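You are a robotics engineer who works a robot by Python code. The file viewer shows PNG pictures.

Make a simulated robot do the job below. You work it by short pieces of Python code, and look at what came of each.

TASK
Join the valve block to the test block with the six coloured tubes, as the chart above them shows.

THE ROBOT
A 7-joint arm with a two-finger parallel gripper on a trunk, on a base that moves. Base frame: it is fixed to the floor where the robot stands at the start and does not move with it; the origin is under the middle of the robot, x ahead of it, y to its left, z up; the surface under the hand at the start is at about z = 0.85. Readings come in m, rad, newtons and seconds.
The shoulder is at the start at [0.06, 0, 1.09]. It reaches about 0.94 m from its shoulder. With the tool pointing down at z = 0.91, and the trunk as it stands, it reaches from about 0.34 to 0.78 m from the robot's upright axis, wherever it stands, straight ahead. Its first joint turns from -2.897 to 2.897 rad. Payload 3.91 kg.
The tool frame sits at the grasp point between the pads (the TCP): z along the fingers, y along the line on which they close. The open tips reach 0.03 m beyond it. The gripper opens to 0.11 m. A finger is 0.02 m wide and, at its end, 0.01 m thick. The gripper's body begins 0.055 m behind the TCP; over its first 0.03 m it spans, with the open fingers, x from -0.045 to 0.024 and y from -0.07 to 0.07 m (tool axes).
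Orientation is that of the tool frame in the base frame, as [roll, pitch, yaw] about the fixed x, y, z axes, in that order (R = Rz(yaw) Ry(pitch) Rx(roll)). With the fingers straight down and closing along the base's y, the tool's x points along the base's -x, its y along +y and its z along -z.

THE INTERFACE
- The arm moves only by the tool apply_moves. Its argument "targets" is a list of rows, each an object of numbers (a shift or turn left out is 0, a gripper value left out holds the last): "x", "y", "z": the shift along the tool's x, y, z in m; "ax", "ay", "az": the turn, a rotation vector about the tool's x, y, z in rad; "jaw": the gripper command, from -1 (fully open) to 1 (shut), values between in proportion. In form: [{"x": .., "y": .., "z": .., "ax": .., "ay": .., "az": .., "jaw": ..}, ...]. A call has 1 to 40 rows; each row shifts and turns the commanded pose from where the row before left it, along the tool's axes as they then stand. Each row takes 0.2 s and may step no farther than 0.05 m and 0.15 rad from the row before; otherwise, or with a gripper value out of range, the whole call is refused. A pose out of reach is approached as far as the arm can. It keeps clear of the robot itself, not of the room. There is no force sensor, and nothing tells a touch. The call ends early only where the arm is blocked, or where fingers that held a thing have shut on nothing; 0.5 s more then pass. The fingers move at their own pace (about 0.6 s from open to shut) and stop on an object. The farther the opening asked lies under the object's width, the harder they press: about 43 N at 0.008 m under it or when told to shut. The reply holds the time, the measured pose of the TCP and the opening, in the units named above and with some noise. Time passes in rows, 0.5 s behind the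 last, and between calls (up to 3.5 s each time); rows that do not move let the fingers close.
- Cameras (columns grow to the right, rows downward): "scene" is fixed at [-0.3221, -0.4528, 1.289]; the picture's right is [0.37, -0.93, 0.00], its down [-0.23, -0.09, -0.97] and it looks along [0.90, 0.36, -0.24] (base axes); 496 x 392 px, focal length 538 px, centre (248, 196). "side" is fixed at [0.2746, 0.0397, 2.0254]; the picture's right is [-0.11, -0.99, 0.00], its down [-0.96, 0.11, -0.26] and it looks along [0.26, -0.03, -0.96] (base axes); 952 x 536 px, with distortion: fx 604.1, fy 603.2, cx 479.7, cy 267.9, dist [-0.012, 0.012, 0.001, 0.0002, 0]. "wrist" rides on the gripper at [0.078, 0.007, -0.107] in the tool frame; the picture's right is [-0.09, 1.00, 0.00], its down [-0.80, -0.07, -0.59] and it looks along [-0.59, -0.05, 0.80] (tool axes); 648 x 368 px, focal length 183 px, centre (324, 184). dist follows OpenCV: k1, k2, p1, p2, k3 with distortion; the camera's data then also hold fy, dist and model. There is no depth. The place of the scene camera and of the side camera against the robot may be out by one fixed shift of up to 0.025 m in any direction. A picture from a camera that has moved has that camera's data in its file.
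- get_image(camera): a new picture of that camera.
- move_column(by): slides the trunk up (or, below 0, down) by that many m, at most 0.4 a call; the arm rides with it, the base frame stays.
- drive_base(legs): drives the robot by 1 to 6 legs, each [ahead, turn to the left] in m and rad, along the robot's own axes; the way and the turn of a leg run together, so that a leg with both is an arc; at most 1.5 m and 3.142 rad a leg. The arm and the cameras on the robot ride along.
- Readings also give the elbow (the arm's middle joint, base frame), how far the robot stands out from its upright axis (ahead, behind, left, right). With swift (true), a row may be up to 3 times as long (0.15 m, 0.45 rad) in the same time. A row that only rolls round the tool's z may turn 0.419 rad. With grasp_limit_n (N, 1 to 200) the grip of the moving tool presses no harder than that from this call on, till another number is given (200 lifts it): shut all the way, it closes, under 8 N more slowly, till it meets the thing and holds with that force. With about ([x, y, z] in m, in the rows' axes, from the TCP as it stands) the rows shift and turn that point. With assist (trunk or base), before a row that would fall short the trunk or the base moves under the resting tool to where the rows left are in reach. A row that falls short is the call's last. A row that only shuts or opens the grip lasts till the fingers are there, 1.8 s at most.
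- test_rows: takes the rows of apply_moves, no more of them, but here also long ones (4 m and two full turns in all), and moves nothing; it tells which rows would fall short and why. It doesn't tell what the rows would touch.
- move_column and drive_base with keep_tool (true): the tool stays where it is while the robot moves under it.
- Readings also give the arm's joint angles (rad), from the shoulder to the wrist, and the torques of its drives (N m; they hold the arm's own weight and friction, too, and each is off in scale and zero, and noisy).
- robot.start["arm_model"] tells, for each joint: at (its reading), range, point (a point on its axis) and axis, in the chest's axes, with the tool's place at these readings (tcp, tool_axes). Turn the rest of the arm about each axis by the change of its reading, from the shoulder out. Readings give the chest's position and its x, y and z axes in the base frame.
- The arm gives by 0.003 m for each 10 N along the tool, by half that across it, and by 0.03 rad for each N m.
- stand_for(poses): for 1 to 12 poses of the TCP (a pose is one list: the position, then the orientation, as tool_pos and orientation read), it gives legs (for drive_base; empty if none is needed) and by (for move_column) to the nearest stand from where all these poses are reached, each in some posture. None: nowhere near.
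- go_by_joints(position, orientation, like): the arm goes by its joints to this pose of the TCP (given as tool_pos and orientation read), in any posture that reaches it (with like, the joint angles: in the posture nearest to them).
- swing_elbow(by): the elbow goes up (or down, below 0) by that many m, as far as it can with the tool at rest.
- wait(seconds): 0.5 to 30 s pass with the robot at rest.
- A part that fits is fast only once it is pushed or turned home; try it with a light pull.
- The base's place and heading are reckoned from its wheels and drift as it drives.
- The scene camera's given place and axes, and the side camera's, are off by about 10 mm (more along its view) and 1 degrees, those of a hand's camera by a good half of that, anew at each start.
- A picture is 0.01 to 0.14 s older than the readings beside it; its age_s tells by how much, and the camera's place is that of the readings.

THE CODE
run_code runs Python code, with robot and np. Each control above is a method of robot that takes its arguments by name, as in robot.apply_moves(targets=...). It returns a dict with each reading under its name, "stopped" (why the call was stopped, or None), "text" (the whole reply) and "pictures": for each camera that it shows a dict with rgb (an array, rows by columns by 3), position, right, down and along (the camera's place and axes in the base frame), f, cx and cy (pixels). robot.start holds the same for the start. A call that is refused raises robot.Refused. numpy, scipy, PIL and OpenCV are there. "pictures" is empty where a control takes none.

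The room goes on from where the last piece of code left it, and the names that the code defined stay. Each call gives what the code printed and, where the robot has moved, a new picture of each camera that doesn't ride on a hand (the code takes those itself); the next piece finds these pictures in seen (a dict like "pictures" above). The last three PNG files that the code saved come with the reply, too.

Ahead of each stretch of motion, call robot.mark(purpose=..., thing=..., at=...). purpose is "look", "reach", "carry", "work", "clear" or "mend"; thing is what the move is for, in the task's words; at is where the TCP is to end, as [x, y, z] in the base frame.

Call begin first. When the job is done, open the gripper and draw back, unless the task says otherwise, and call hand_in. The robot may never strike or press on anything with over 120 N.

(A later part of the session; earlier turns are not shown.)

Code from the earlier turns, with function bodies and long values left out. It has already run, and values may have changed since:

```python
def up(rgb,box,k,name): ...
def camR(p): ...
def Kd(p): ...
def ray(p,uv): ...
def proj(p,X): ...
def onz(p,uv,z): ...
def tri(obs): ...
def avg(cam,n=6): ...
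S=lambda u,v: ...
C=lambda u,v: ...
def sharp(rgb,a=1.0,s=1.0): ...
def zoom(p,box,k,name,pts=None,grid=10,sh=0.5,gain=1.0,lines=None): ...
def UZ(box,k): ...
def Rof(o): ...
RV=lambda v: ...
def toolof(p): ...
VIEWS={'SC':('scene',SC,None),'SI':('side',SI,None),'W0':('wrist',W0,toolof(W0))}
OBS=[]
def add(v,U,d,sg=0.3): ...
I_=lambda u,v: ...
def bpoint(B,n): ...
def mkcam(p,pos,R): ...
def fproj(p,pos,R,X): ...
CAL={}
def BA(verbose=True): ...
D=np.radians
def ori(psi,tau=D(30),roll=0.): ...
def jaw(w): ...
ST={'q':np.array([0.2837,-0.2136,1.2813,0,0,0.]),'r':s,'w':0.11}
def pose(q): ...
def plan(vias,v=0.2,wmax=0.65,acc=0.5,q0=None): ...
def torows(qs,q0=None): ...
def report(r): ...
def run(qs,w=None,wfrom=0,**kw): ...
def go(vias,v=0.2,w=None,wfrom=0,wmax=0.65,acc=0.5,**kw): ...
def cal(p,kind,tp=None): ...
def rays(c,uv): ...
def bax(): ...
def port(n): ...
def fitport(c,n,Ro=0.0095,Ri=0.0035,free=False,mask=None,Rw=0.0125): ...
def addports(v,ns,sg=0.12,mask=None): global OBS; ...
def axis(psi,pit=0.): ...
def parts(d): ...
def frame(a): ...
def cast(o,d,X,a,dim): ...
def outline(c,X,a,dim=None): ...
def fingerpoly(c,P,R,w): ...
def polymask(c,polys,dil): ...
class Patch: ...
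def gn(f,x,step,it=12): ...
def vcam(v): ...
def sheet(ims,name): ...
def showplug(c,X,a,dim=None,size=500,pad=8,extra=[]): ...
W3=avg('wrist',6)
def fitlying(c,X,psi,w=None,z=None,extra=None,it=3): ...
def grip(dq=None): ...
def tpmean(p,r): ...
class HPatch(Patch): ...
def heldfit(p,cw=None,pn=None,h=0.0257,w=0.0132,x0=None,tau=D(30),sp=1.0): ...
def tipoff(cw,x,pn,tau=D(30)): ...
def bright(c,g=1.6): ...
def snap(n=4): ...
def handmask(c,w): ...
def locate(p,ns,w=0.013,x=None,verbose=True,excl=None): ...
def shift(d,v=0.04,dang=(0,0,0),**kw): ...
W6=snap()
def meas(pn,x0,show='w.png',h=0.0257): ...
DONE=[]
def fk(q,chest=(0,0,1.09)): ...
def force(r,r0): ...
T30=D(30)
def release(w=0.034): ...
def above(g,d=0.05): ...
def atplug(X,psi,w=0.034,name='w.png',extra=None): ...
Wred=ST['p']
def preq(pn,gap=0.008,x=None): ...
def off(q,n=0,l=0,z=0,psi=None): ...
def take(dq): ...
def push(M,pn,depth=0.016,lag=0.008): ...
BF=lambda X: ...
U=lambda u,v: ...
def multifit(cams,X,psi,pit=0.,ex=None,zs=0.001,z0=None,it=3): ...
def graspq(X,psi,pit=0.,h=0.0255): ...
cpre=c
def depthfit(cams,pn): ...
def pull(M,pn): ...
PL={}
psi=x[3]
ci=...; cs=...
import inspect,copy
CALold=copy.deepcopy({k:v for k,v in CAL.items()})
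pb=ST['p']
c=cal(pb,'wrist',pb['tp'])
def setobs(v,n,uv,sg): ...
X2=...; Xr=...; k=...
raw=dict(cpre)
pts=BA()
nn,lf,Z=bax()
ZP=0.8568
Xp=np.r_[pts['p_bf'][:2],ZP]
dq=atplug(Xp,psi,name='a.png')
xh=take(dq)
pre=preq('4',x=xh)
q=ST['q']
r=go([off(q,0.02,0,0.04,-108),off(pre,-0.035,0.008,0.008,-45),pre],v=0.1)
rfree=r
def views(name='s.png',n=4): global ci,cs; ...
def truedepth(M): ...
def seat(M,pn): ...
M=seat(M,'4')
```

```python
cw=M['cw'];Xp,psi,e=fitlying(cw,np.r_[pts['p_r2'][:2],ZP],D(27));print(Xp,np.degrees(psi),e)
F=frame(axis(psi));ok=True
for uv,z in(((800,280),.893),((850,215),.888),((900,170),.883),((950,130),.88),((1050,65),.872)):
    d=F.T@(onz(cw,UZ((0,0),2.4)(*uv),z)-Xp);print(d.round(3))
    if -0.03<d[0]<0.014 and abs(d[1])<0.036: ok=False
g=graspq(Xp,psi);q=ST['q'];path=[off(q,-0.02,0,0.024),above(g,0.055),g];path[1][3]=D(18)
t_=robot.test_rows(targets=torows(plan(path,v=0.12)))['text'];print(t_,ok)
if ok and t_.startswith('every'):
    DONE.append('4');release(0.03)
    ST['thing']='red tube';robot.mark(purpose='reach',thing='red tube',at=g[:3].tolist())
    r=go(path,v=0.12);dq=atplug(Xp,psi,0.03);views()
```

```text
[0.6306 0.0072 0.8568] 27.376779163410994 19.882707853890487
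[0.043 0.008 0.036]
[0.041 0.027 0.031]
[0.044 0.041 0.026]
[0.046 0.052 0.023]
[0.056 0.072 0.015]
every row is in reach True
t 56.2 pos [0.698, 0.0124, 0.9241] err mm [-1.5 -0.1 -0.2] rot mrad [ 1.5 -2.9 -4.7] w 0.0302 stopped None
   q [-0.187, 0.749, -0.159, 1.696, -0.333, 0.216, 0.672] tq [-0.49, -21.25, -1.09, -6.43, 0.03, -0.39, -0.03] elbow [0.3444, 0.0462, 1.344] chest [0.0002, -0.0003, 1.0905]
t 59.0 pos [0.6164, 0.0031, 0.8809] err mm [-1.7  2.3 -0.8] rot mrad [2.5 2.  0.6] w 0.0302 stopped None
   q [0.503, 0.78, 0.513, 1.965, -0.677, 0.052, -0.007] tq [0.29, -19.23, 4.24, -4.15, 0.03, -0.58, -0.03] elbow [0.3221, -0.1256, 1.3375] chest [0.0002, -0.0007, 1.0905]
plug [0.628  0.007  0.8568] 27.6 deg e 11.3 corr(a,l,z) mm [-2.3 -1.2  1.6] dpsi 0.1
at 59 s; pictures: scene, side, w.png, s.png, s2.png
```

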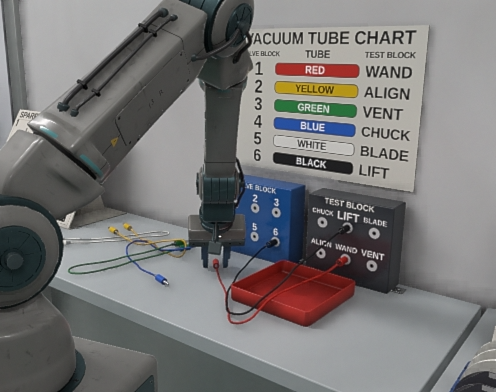

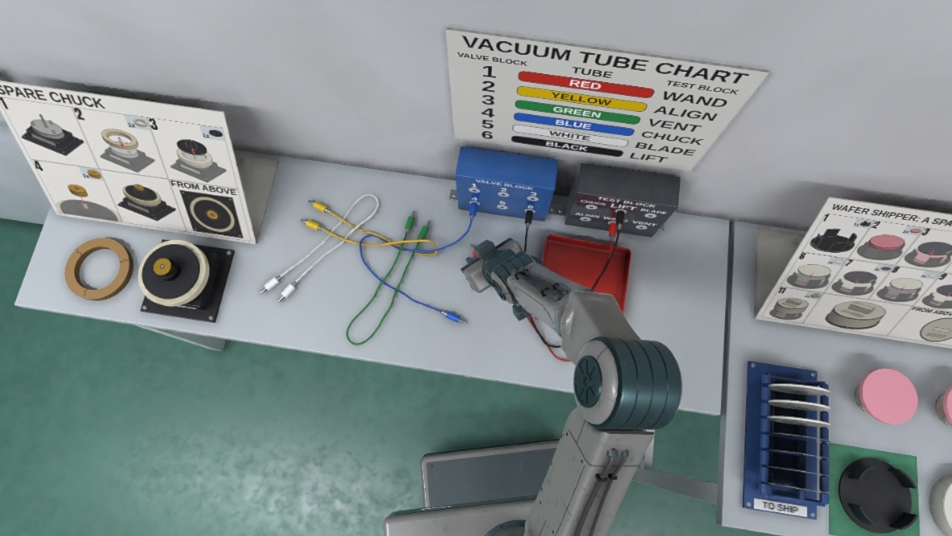

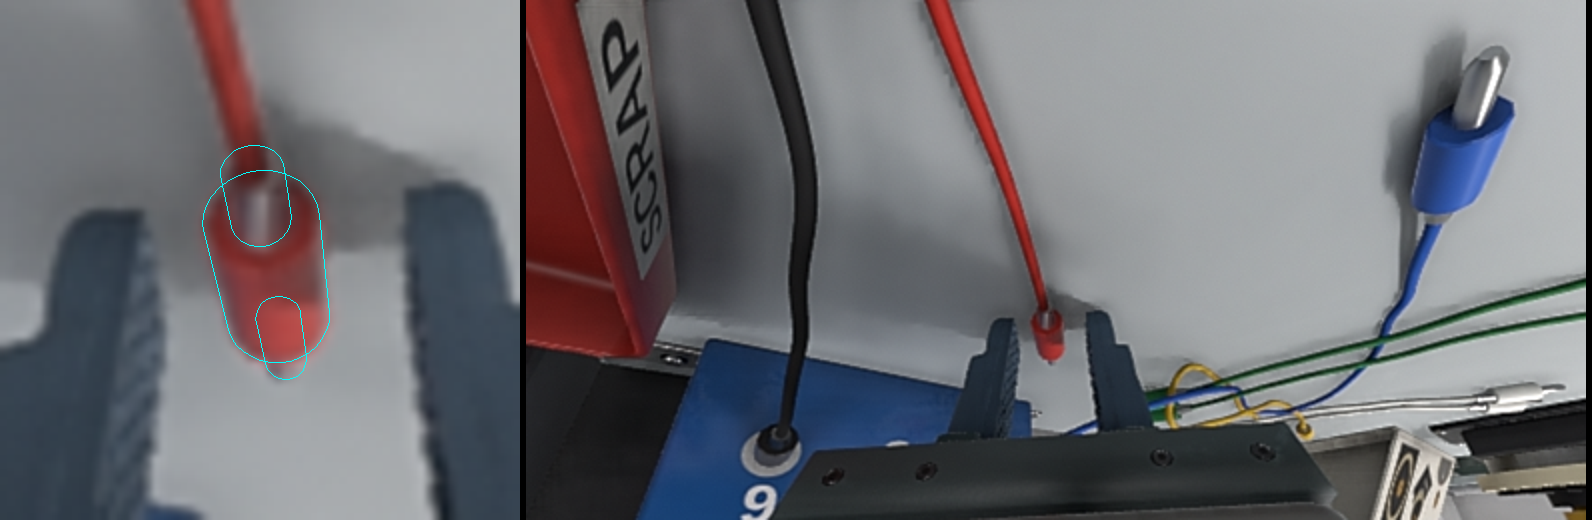

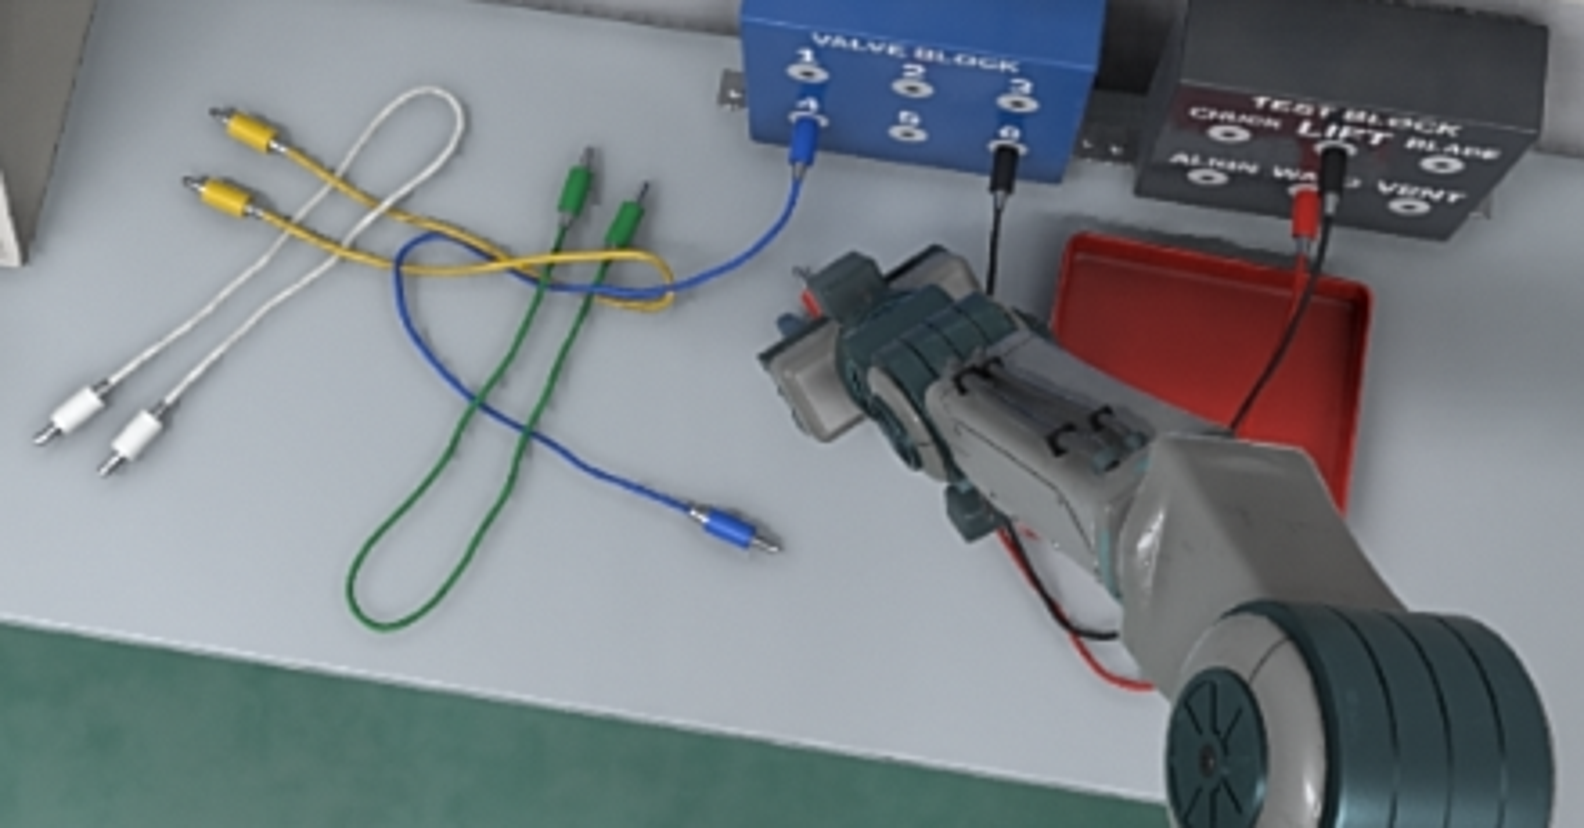

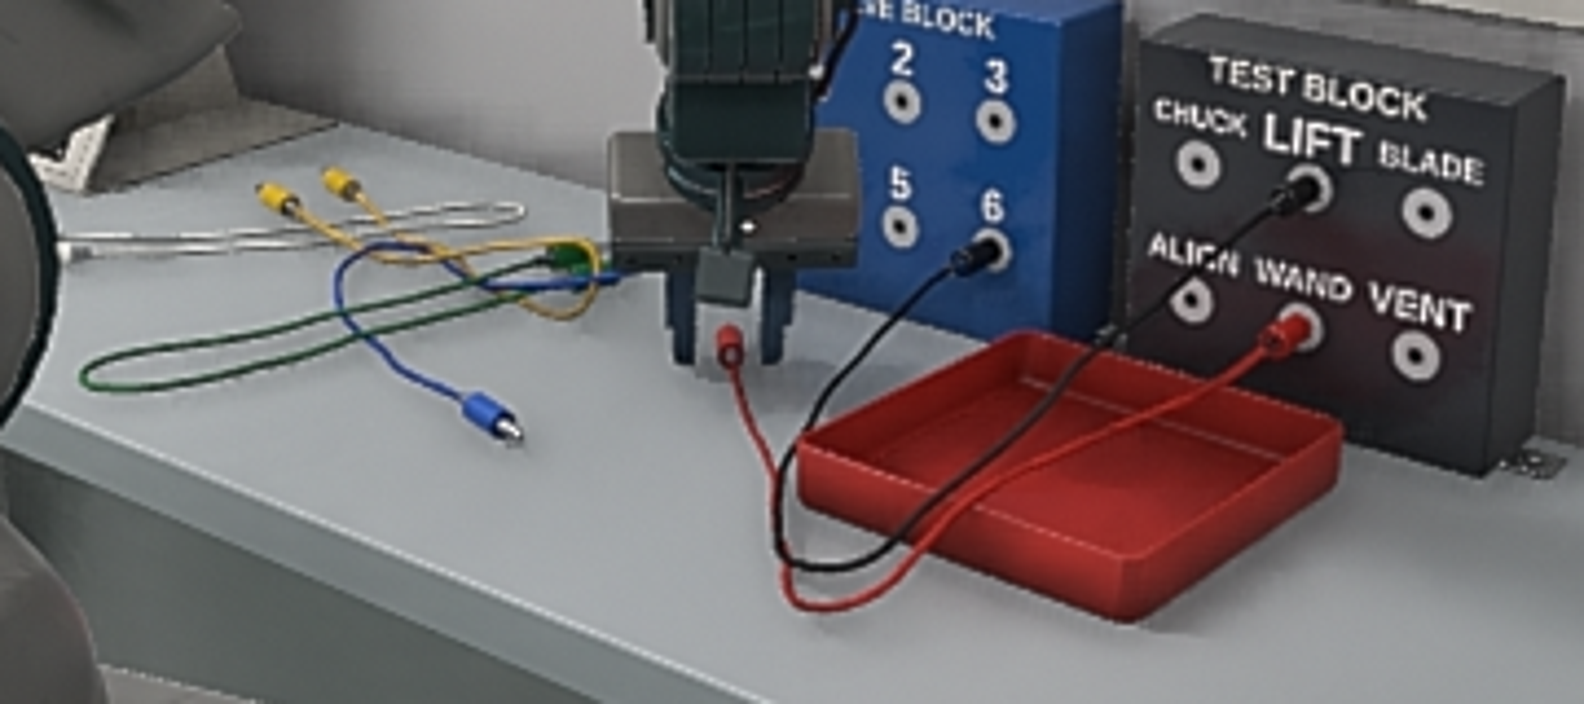

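```python
xh=take(np.r_[frame(axis(psi))@[-0.0007,-0.0013,0.0006],0])
pre=preq('1',x=xh);q=ST['q']
robot.mark(purpose='carry',thing='red tube',at=pre[:3].tolist())
r=go([off(q,0.002,0,0.075,12),off(pre,-0.025,-0.004,0.008,-8),pre],v=0.1);rfree=r
M=meas('1',xh);views()
```

```text
t 59.7 pos [0.6182, -0.0002, 0.8828] err mm [0.1 0.5 0.5] rot mrad [2.5 2.  2.6] w 0.0119 stopped None
   q [0.511, 0.78, 0.52, 1.962, -0.679, 0.059, -0.01] tq [-0.15, -18.63, 3.62, -4.49, 0.11, -0.54, 0.01] elbow [0.3193, -0.1271, 1.335] chest [0.0001, -0.0004, 1.0905]
held [ 12.6  -0.1 -25. ] [ 0.9 -0.5] 8.939984135952642
t 62.3 pos [0.6785, 0.0185, 0.9897] err mm [-1.9  1.  -0.2] rot mrad [-0.1  1.7 -0.3] w 0.0119 stopped None
   q [-0.112, 0.595, -0.035, 1.744, -0.464, 0.344, 0.752] tq [0.34, -20.24, 0.33, -6.57, -0.02, -0.54, -0.04] elbow [0.3007, 0.0255, 1.3834] chest [0.0003, -0.0006, 1.091]
ports [('2', 5), ('3', 5), ('5', 6), ('CHUCK', 6), ('ALIGN', 6), ('VENT', 7)] shift [ 0.6 -0.2  0.4  0.3 -0.1  0. ] res [ 0.2  0.4  0.1 -0.2 -0.5  0.2  0.2 -0.   0.  -0.3 -0.  -0.3]
held [ 12.2  -0.2 -25.1] [0.6 0.2] e 12.4 TIP [-8.7  1.1  0.3] (as gripped [-8.3  1.3  0. ] ) ang [0.6 0.1] tcp-cmd [-0.3  0.9  0.3]
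at 62 s; pictures: scene, side, w.png, s.png, s2.png
```

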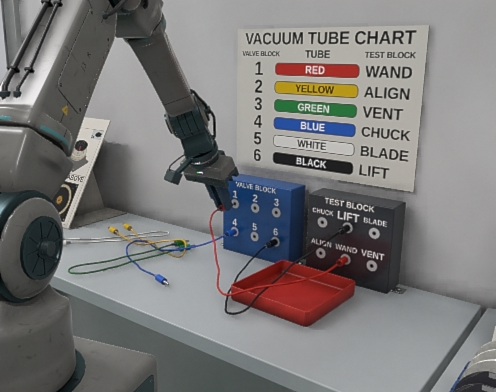

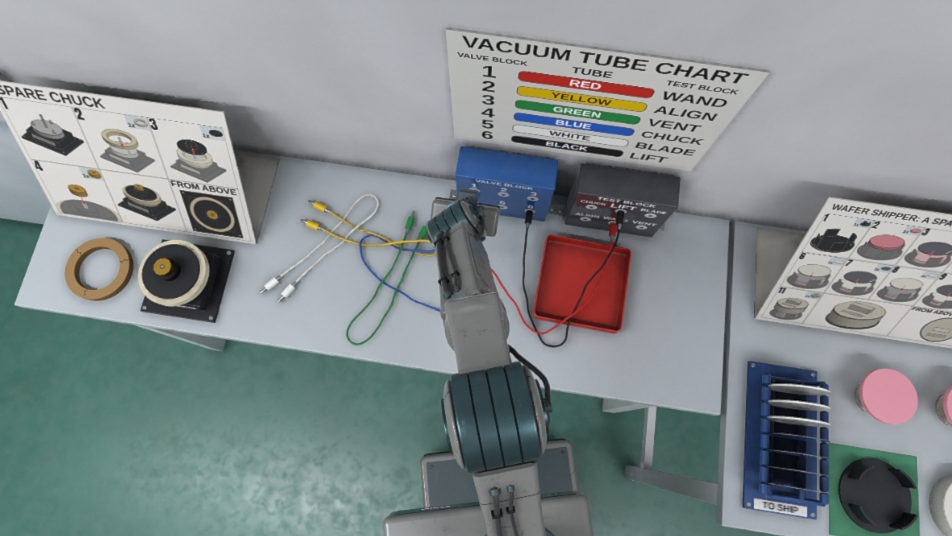

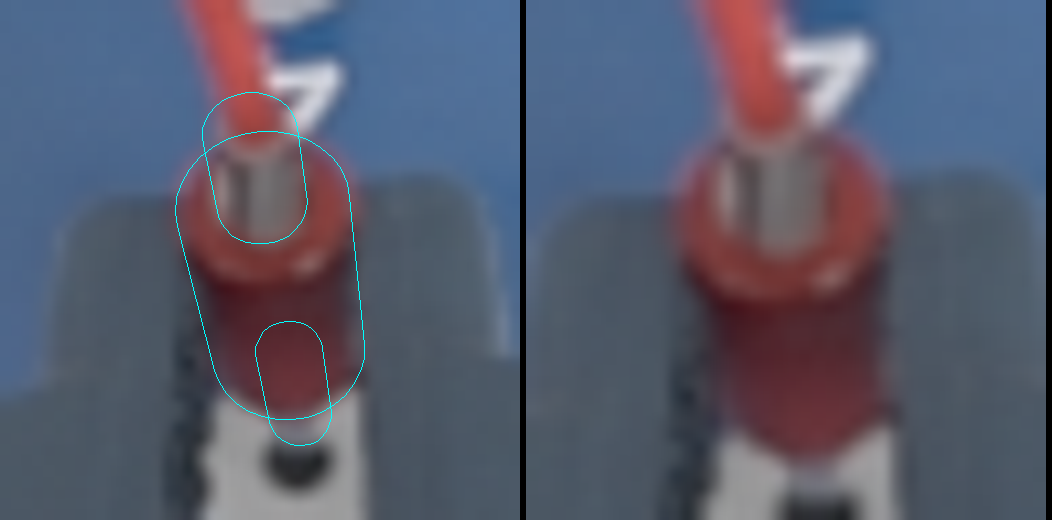

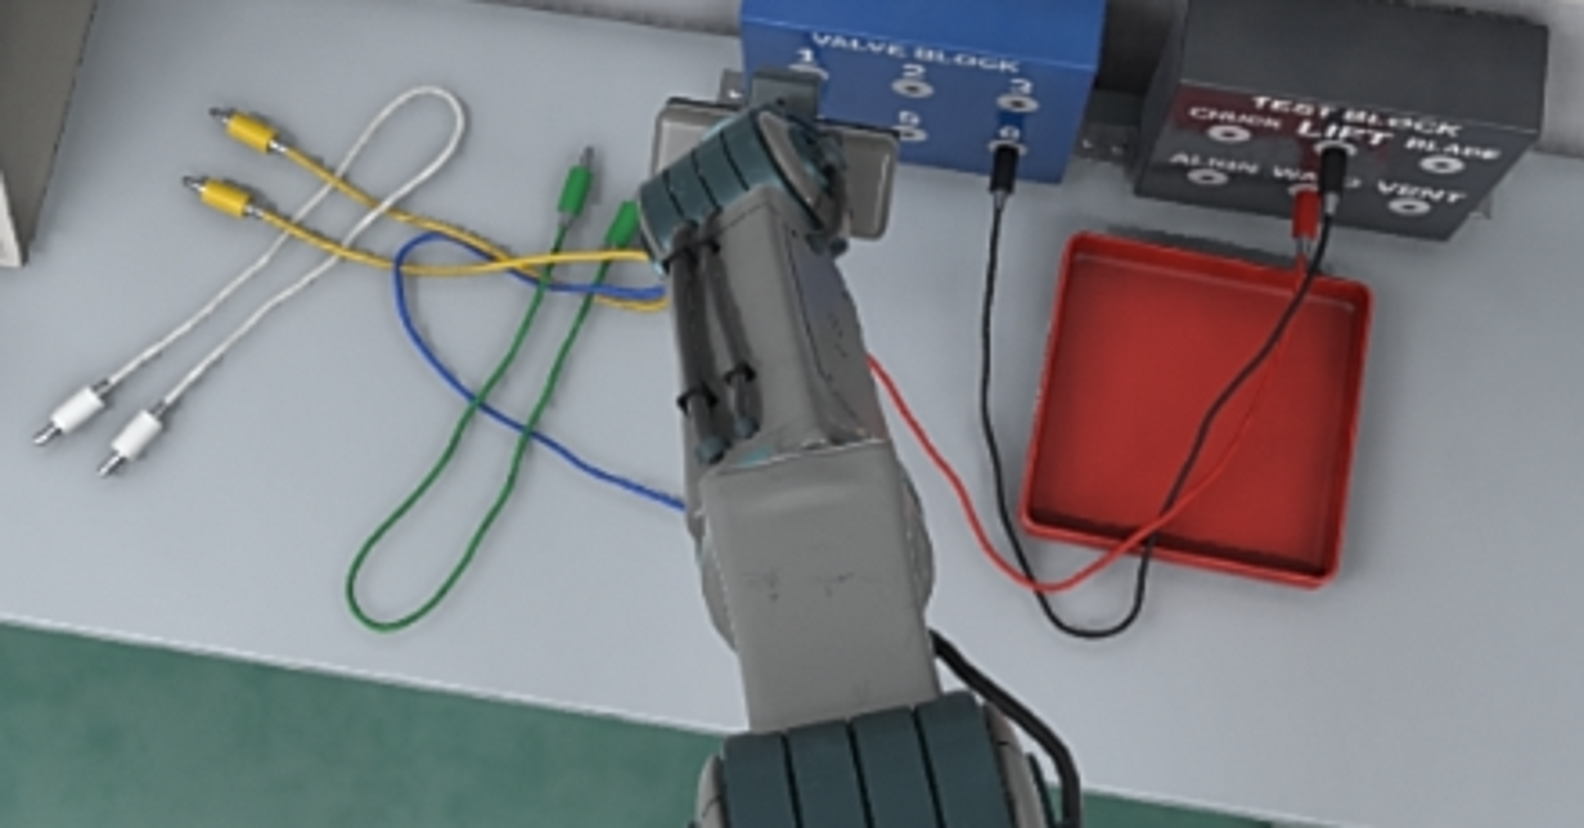

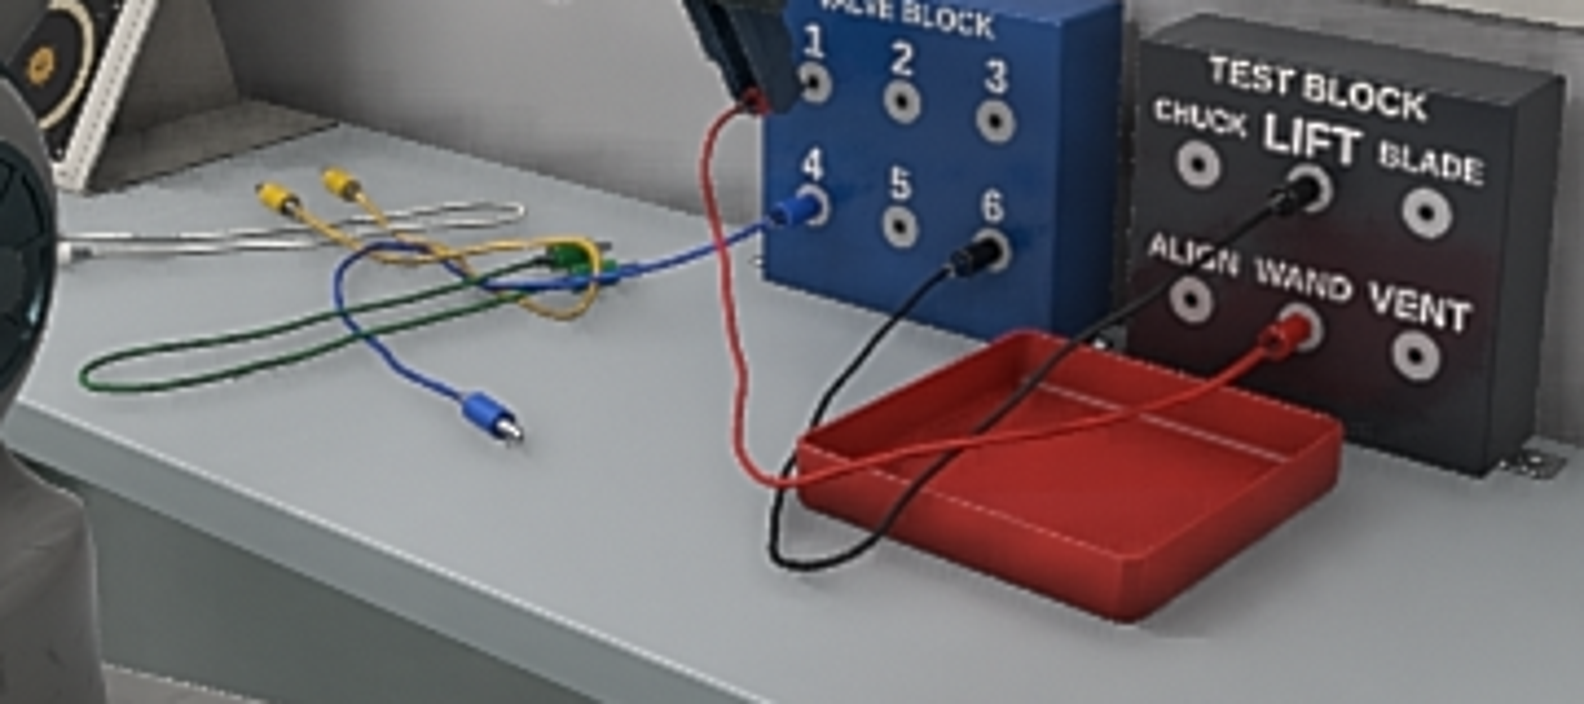

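```python
M=seat(M,'1')
cw=M['cw'];zoom(cw,(330,0,648,160),5,'w2.png')
U=UZ((250,170),3.6)
for n,uv,ps in(('gl',(576,191),-25),('gr',(625,225),-31)):
    X,p_,e=fitlying(cw,onz(ci,U(*uv),ZP),D(ps));print(n,X,np.degrees(p_),e,BF(X));PL[n]=np.r_[X,p_,0]
U2=UZ((50,185),4.4)
for a,b in(((610,256),(560,239)),((555,258),(510,243))):
    X,e=tri([(ci,U(*a)),(cs,U2(*b))]);print('yellow',BF(X),e)
```

```text
t 64.2 pos [0.7016, 0.0121, 0.9909] err mm [-10.1   4.3   1.3] rot mrad [ 4.3 28.4  0.3] w 0.0123 stopped None
   q [-0.047, 0.653, 0.028, 1.628, -0.428, 0.426, 0.677] tq [3.73, -23.21, -2.39, -15.98, -1.08, -4.32, -0.09] elbow [0.3187, 0.0149, 1.3682] chest [-0.0017, 0.0, 1.0903]
force [22.5  1.3  0.7]
ports [('2', 4), ('3', 5), ('5', 7), ('CHUCK', 6), ('ALIGN', 7), ('VENT', 8)] shift [-0.1 -0.1 -0.5 -0.1  0.5  0.2] res [ 0.4 -0.  -0.1  0.  -0.6 -0.1  0.3  0.1 -0.  -0.2  0.   0. ]
held [ 11.7  -0.3 -24.7] [-0.4  1.9] e 7.0 TIP [12.9 -0.4  1.1] (as gripped [13.4  0.1 -0.2] ) ang [-0.3  0.3] tcp-cmd [-10.2   1.4   1.1]
depth on axis 15.8
t 65.0 pos [0.6999, 0.011, 0.99] err mm [-0.8  0.3  0.4] rot mrad [3.  9.1 3.3] w 0.0123 stopped None
   q [-0.063, 0.639, 0.007, 1.656, -0.438, 0.389, 0.696] tq [1.6, -21.2, -1.33, -7.39, -0.39, -0.53, 0.03] elbow [0.316, 0.0146, 1.3702] chest [0.001, 0.0007, 1.0892]
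force [ 1.3 -2.1  1.5]
ports [('2', 5), ('3', 5), ('5', 8), ('CHUCK', 6), ('ALIGN', 7), ('VENT', 8)] shift [1.1 0.4 0.2 0.  0.3 0.2] res [ 0.3  0.2  0.3  0.1 -0.5  0.   0.5  0.  -0.2 -0.3 -0.2 -0.2]
held [ 11.5  -0.2 -24.7] [-0.2  1.4] e 6.9 TIP [12.4 -0.2  1. ] (as gripped [12.6 -0.3  1.3] ) ang [-0.1  0.8] tcp-cmd [0.4 1.3 0.6]
depth on axis 15.1
gl [0.7154 0.1393 0.8568] -23.6817584679104 6.8292123077174995 [-0.0466  0.4022  0.8568]
gr [0.6925 0.1127 0.8568] -30.70848818612809 22.422494240928735 [-0.0619  0.3706  0.8568]
yellow [-0.0889  0.3704  0.8842] [0.0015892179883413506, 0.0015892179883413029]
yellow [-0.0926  0.4017  0.8763] [0.0011094638796156743, 0.0011094638796154792]
at 65 s; pictures: scene, side, w.png, w2.png
```

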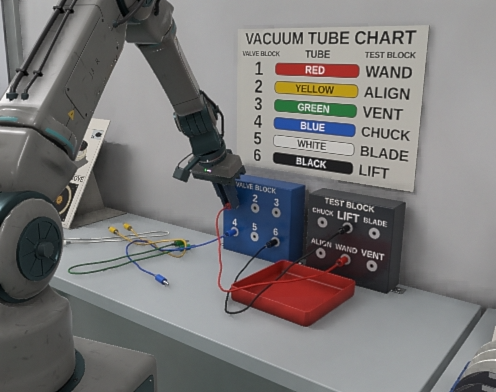

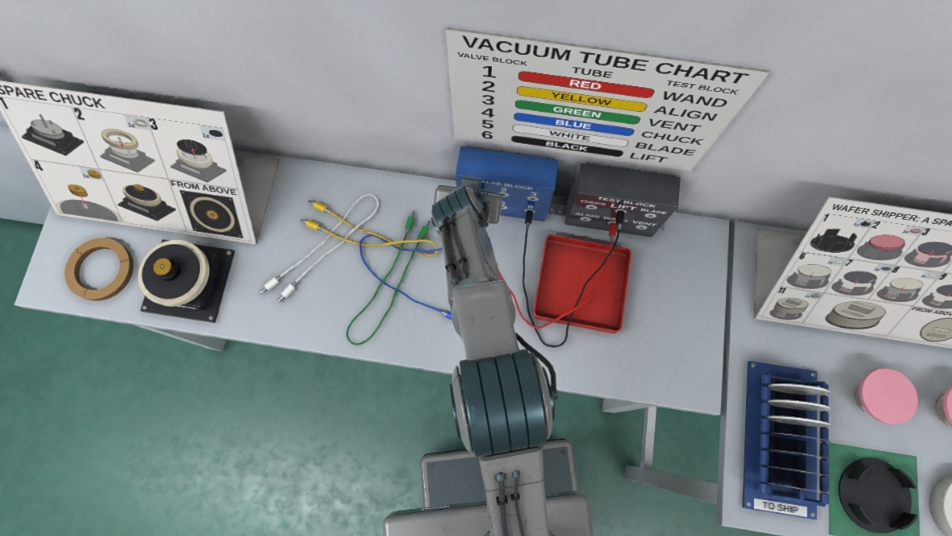

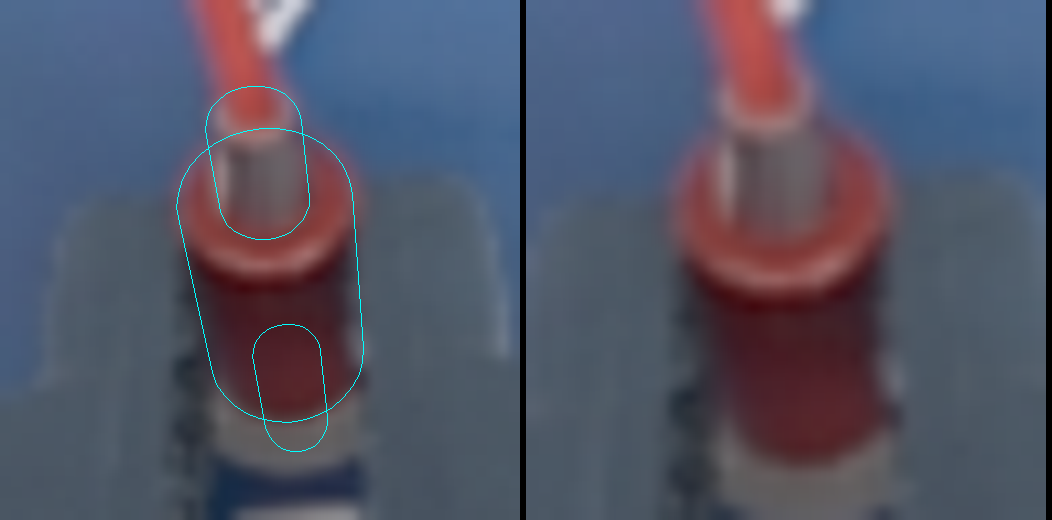

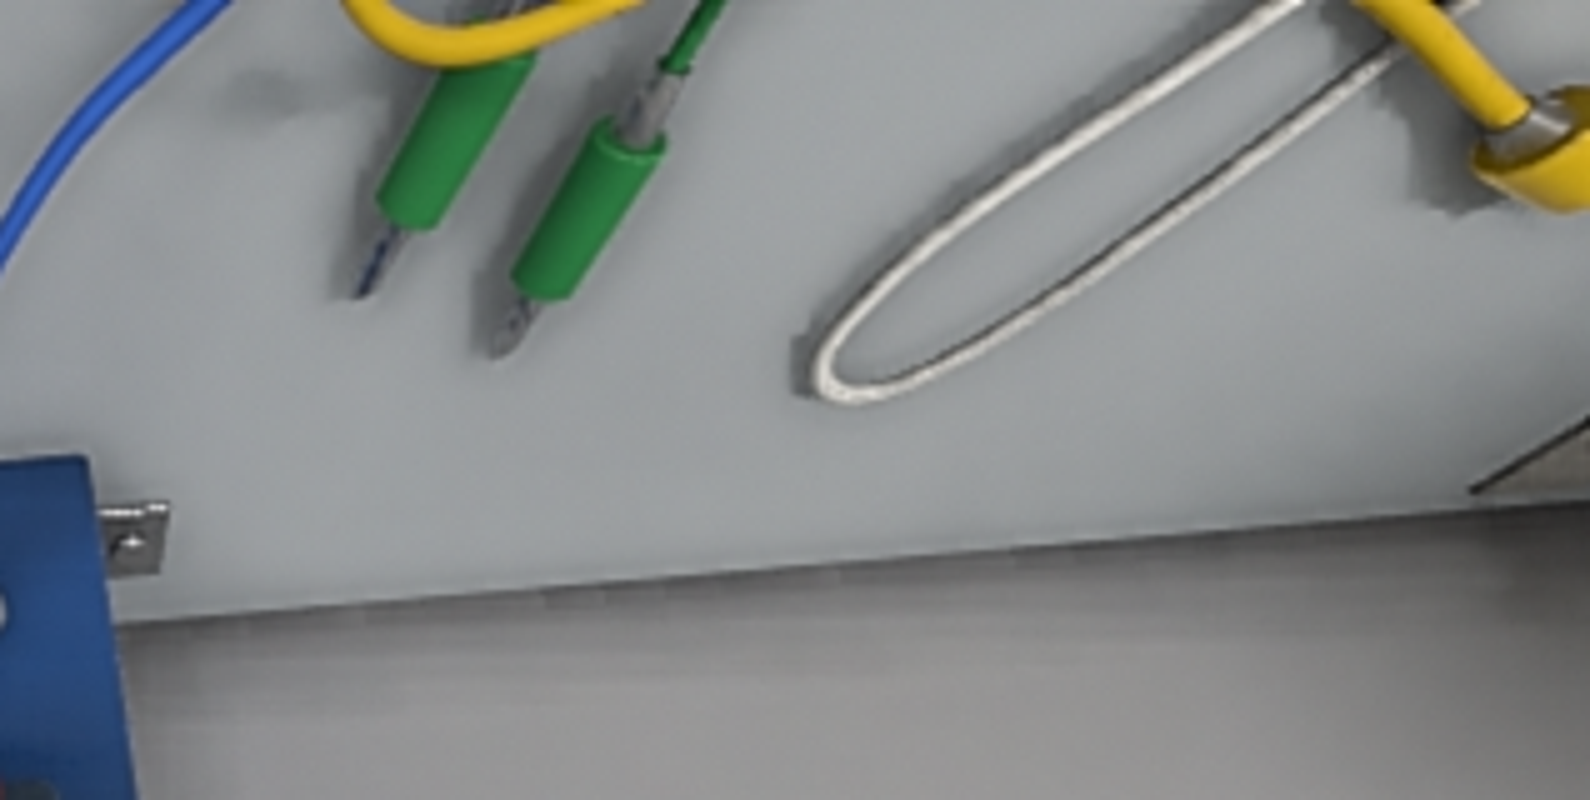

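```python
Mb=M
r=shift([0.0125,0.0006,0.0003],v=0.025,dang=(0,D(1.2),0));print('force',force(r,rfree));M=meas('1',M['x']);print('depth %.1f'%(1000*truedepth(M)),BF(M['P']),BF(Mb['P']));Mc=M
e=nn@(M['P']-ST['q'][:3])
r=shift([e-0.0028,0,0],v=0.035,dang=(0,D(-1.2),0));print('force',force(r,rfree));M=meas('1',M['x']);print('depth %.1f'%(1000*truedepth(M)),BF(M['P']))
sheet([zoom(bright(m_['p']),(307,148,337,188),17,None,sh=0) for m_ in(Mb,Mc,M)],'w2.png')
```

```text
t 66.2 pos [0.7, 0.0112, 0.9902] err mm [-13.    3.1   0.3] rot mrad [ 5.4 32.2  0.2] w 0.0122 stopped None
   q [-0.061, 0.649, 0.009, 1.642, -0.436, 0.398, 0.691] tq [4.21, -23.68, -3.16, -18.17, -1.3, -5.34, -0.14] elbow [0.3219, 0.0143, 1.3689] chest [-0.0023, 0.0008, 1.0898]
force [28.9  2.1  0.1]
ports [('2', 5), ('3', 6), ('5', 8), ('CHUCK', 6), ('ALIGN', 7), ('VENT', 9)] shift [ 1.3  0.2  0.   0.2 -0.2  1.5] res [ 0.1  0.1 -0.1  0.1 -0.2 -0.1  0.3  0.1  0.1 -0.1  0.2  0. ]
held [ 11.5  -0.2 -24.7] [-0.2  1.4] e 7.0 TIP [12.7 -0.2  1. ] (as gripped [12.7 -0.2  1. ] ) ang [-0.1  0.7] tcp-cmd [-11.7   0.7   0.3]
depth 15.4 [-0.0268  0.2756  0.9902] [-0.0271  0.2755  0.9902]
t 67.4 pos [0.6997, 0.0111, 0.99] err mm [ 0.8 -0.7  0.1] rot mrad [4.3 0.5 2.3] w 0.0122 stopped None
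   q [-0.075, 0.634, -0.007, 1.669, -0.442, 0.37, 0.705] tq [-0.13, -21.86, 0.45, -5.83, 0.0, 0.05, -0.02] elbow [0.3148, 0.0208, 1.3748] chest [0.0023, 0.0001, 1.0903]
force [-5.  -0.9  3.4]
ports [('2', 5), ('3', 5), ('5', 8), ('CHUCK', 6), ('ALIGN', 7), ('VENT', 8)] shift [ 1.  -0.2  0.4  0.1 -0.3  0.3] res [ 0.2  0.1 -0.  -0.1 -0.3  0.4  0.2 -0.  -0.  -0.2  0.  -0.1]
held [ 11.4  -0.1 -24.7] [-0.   0.9] e 6.7 TIP [12.4  0.   1.1] (as gripped [12.5 -0.2  1.3] ) ang [0.1 0.9] tcp-cmd [2.4 0.6 0.2]
depth 15.3 [-0.0272  0.2754  0.9901]
at 67 s; pictures: scene, side, w.png, w2.png
```

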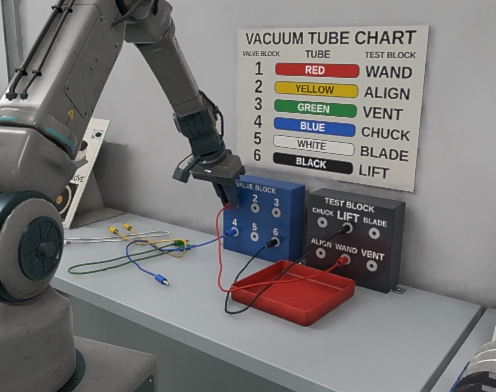

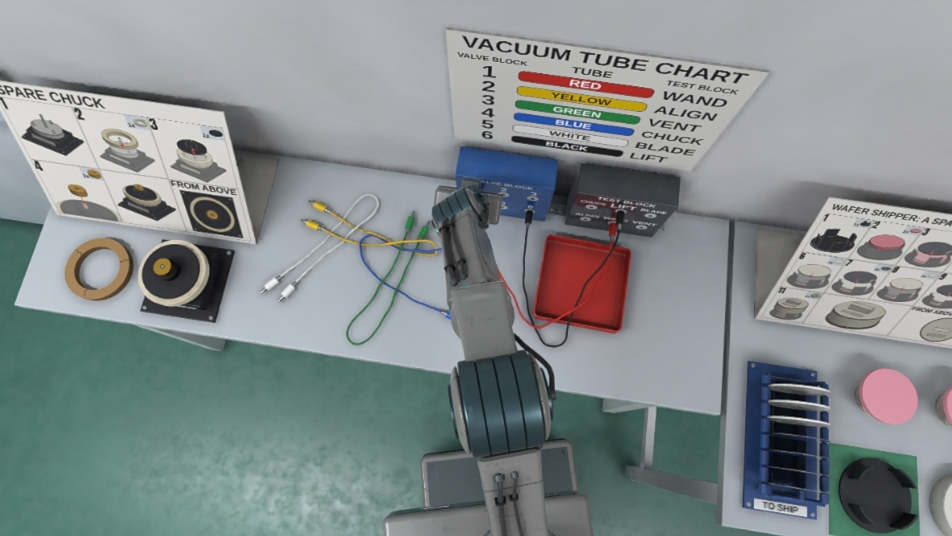

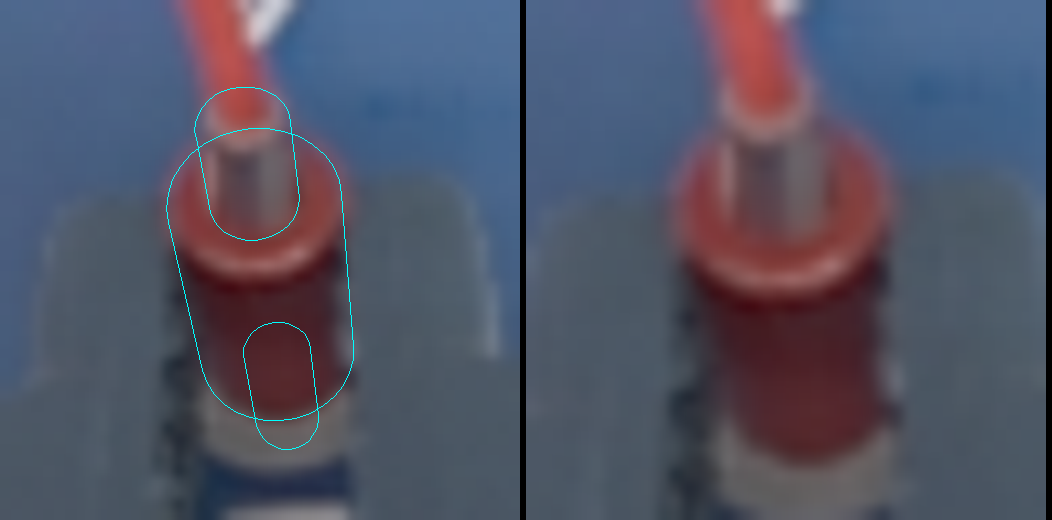

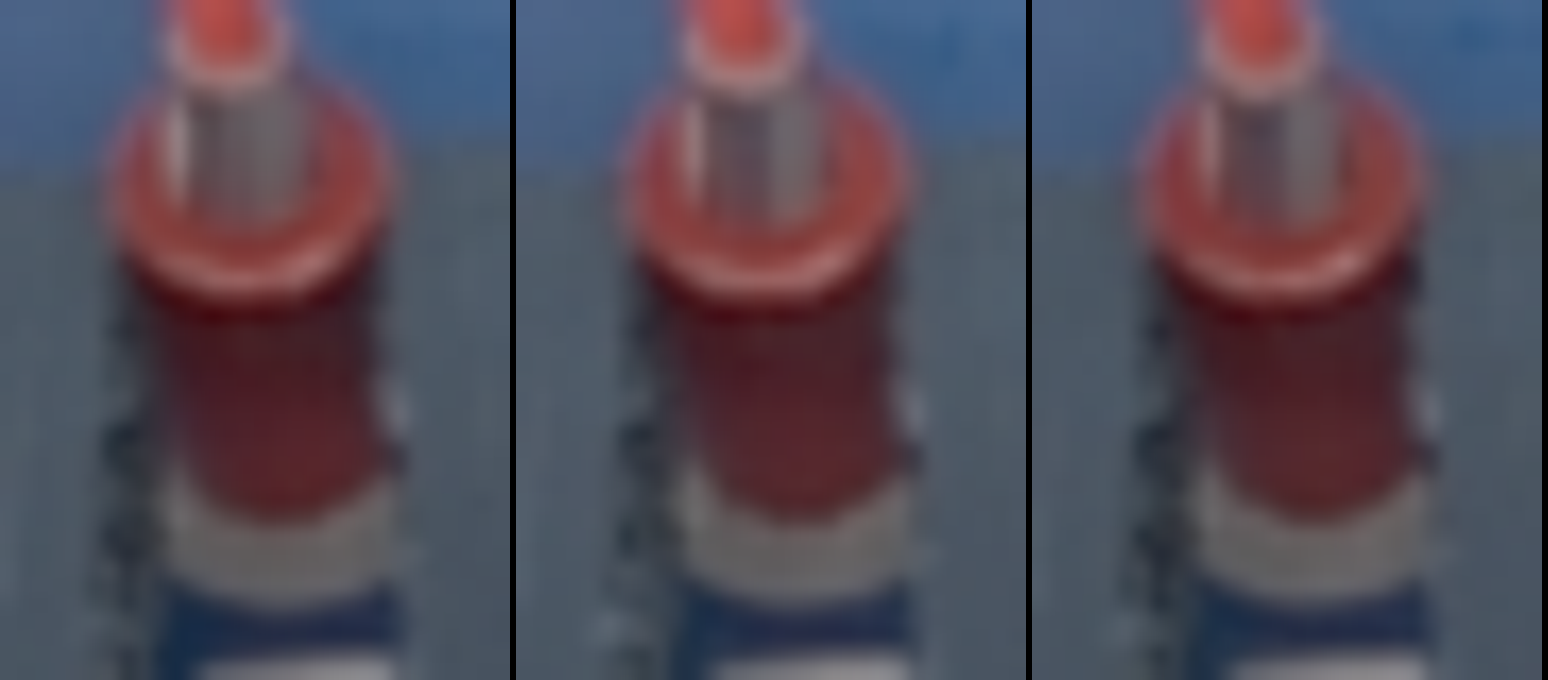

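```python
def pull(M,pn):
    r=ST['r'];lag=0.5*(force(r,rfree)[0]/2250+nn@(ST['q'][:3]-r['tool_pos']))
    r=shift([-lag-0.0014,0,0],v=0.035,dang=(0,T30-ST['q'][4],0));print('force',force(r,rfree));return meas(pn,M['x'])
def push(M,pn,depth=0.016,lag=0.008):
    o=(M['o']+M['o0'])/2;e=np.array([nn,lf,Z])@(M['P']-ST['q'][:3]);q=ST['q'].copy()
    robot.mark(purpose='work',thing=ST['thing'],at=(M['P']+nn*(depth-o[0])).tolist())
    a=off(q,max(-o[0]-0.002,0.001),-o[1]-0.0001,-o[2]+0.0002);b=off(q,depth-o[0]+e[0]+lag,-o[1]-0.0001,-o[2]+0.0002);b[4]+=D(0.7)
    r=go([a,b],v=0.025,acc=0.3);print('force',force(r,rfree));return meas(pn,M['x'])
Xp,psi,e=fitlying(ci,onz(ci,U(135,435),ZP),D(133));print(Xp,np.degrees(psi),e,BF(Xp))
g=graspq(Xp,psi);q=ST['q'];path=[off(q,-0.025,0,0.035),off(q,-0.12,0.13,0.05,40),above(g,0.05),g]
qs=plan(path,v=0.16,wmax=0.7);t_=robot.test_rows(targets=torows(qs))['text'];print(len(qs),t_)
if t_.startswith('every'):
    DONE.append('1');release(0.033)
    ST['thing']='white tube';robot.mark(purpose='reach',thing='white tube',at=g[:3].tolist())
    r=run(qs);dq=atplug(Xp,psi,0.033);views()
```

```text
[0.6    0.3891 0.8568] 135.28521803886207 10.754752598435964 [-0.2227  0.6137  0.8568]
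25 every row is in reach
t 68.0 pos [0.6984, 0.014, 0.9901] err mm [-0.5  2.2  0.2] rot mrad [4.3 0.5 4.3] w 0.0331 stopped None
   q [-0.079, 0.63, -0.01, 1.676, -0.443, 0.368, 0.709] tq [-0.3, -20.38, -0.08, -6.73, -0.11, -0.47, -0.03] elbow [0.3134, 0.0188, 1.3759] chest [-0.0004, 0.0011, 1.0906]
t 73.5 pos [0.6098, 0.38, 0.8804] err mm [-0.2  0.7 -1.3] rot mrad [ 3.1 -2.5  0.1] w 0.0331 stopped None
   q [-0.089, 1.419, 1.1, 0.871, -0.599, 1.314, -1.634] tq [0.04, -25.75, 6.86, -2.94, 0.59, -0.02, 0.01] elbow [0.4361, 0.0677, 1.1295] chest [-0.0002, 0.0001, 1.0896]
plug [0.5999 0.388  0.8568] 135.3 deg e 16.2 corr(a,l,z) mm [-1.5  1.2  0.7] dpsi 0.4
at 74 s; pictures: scene, side, w.png, s.png, s2.png
```

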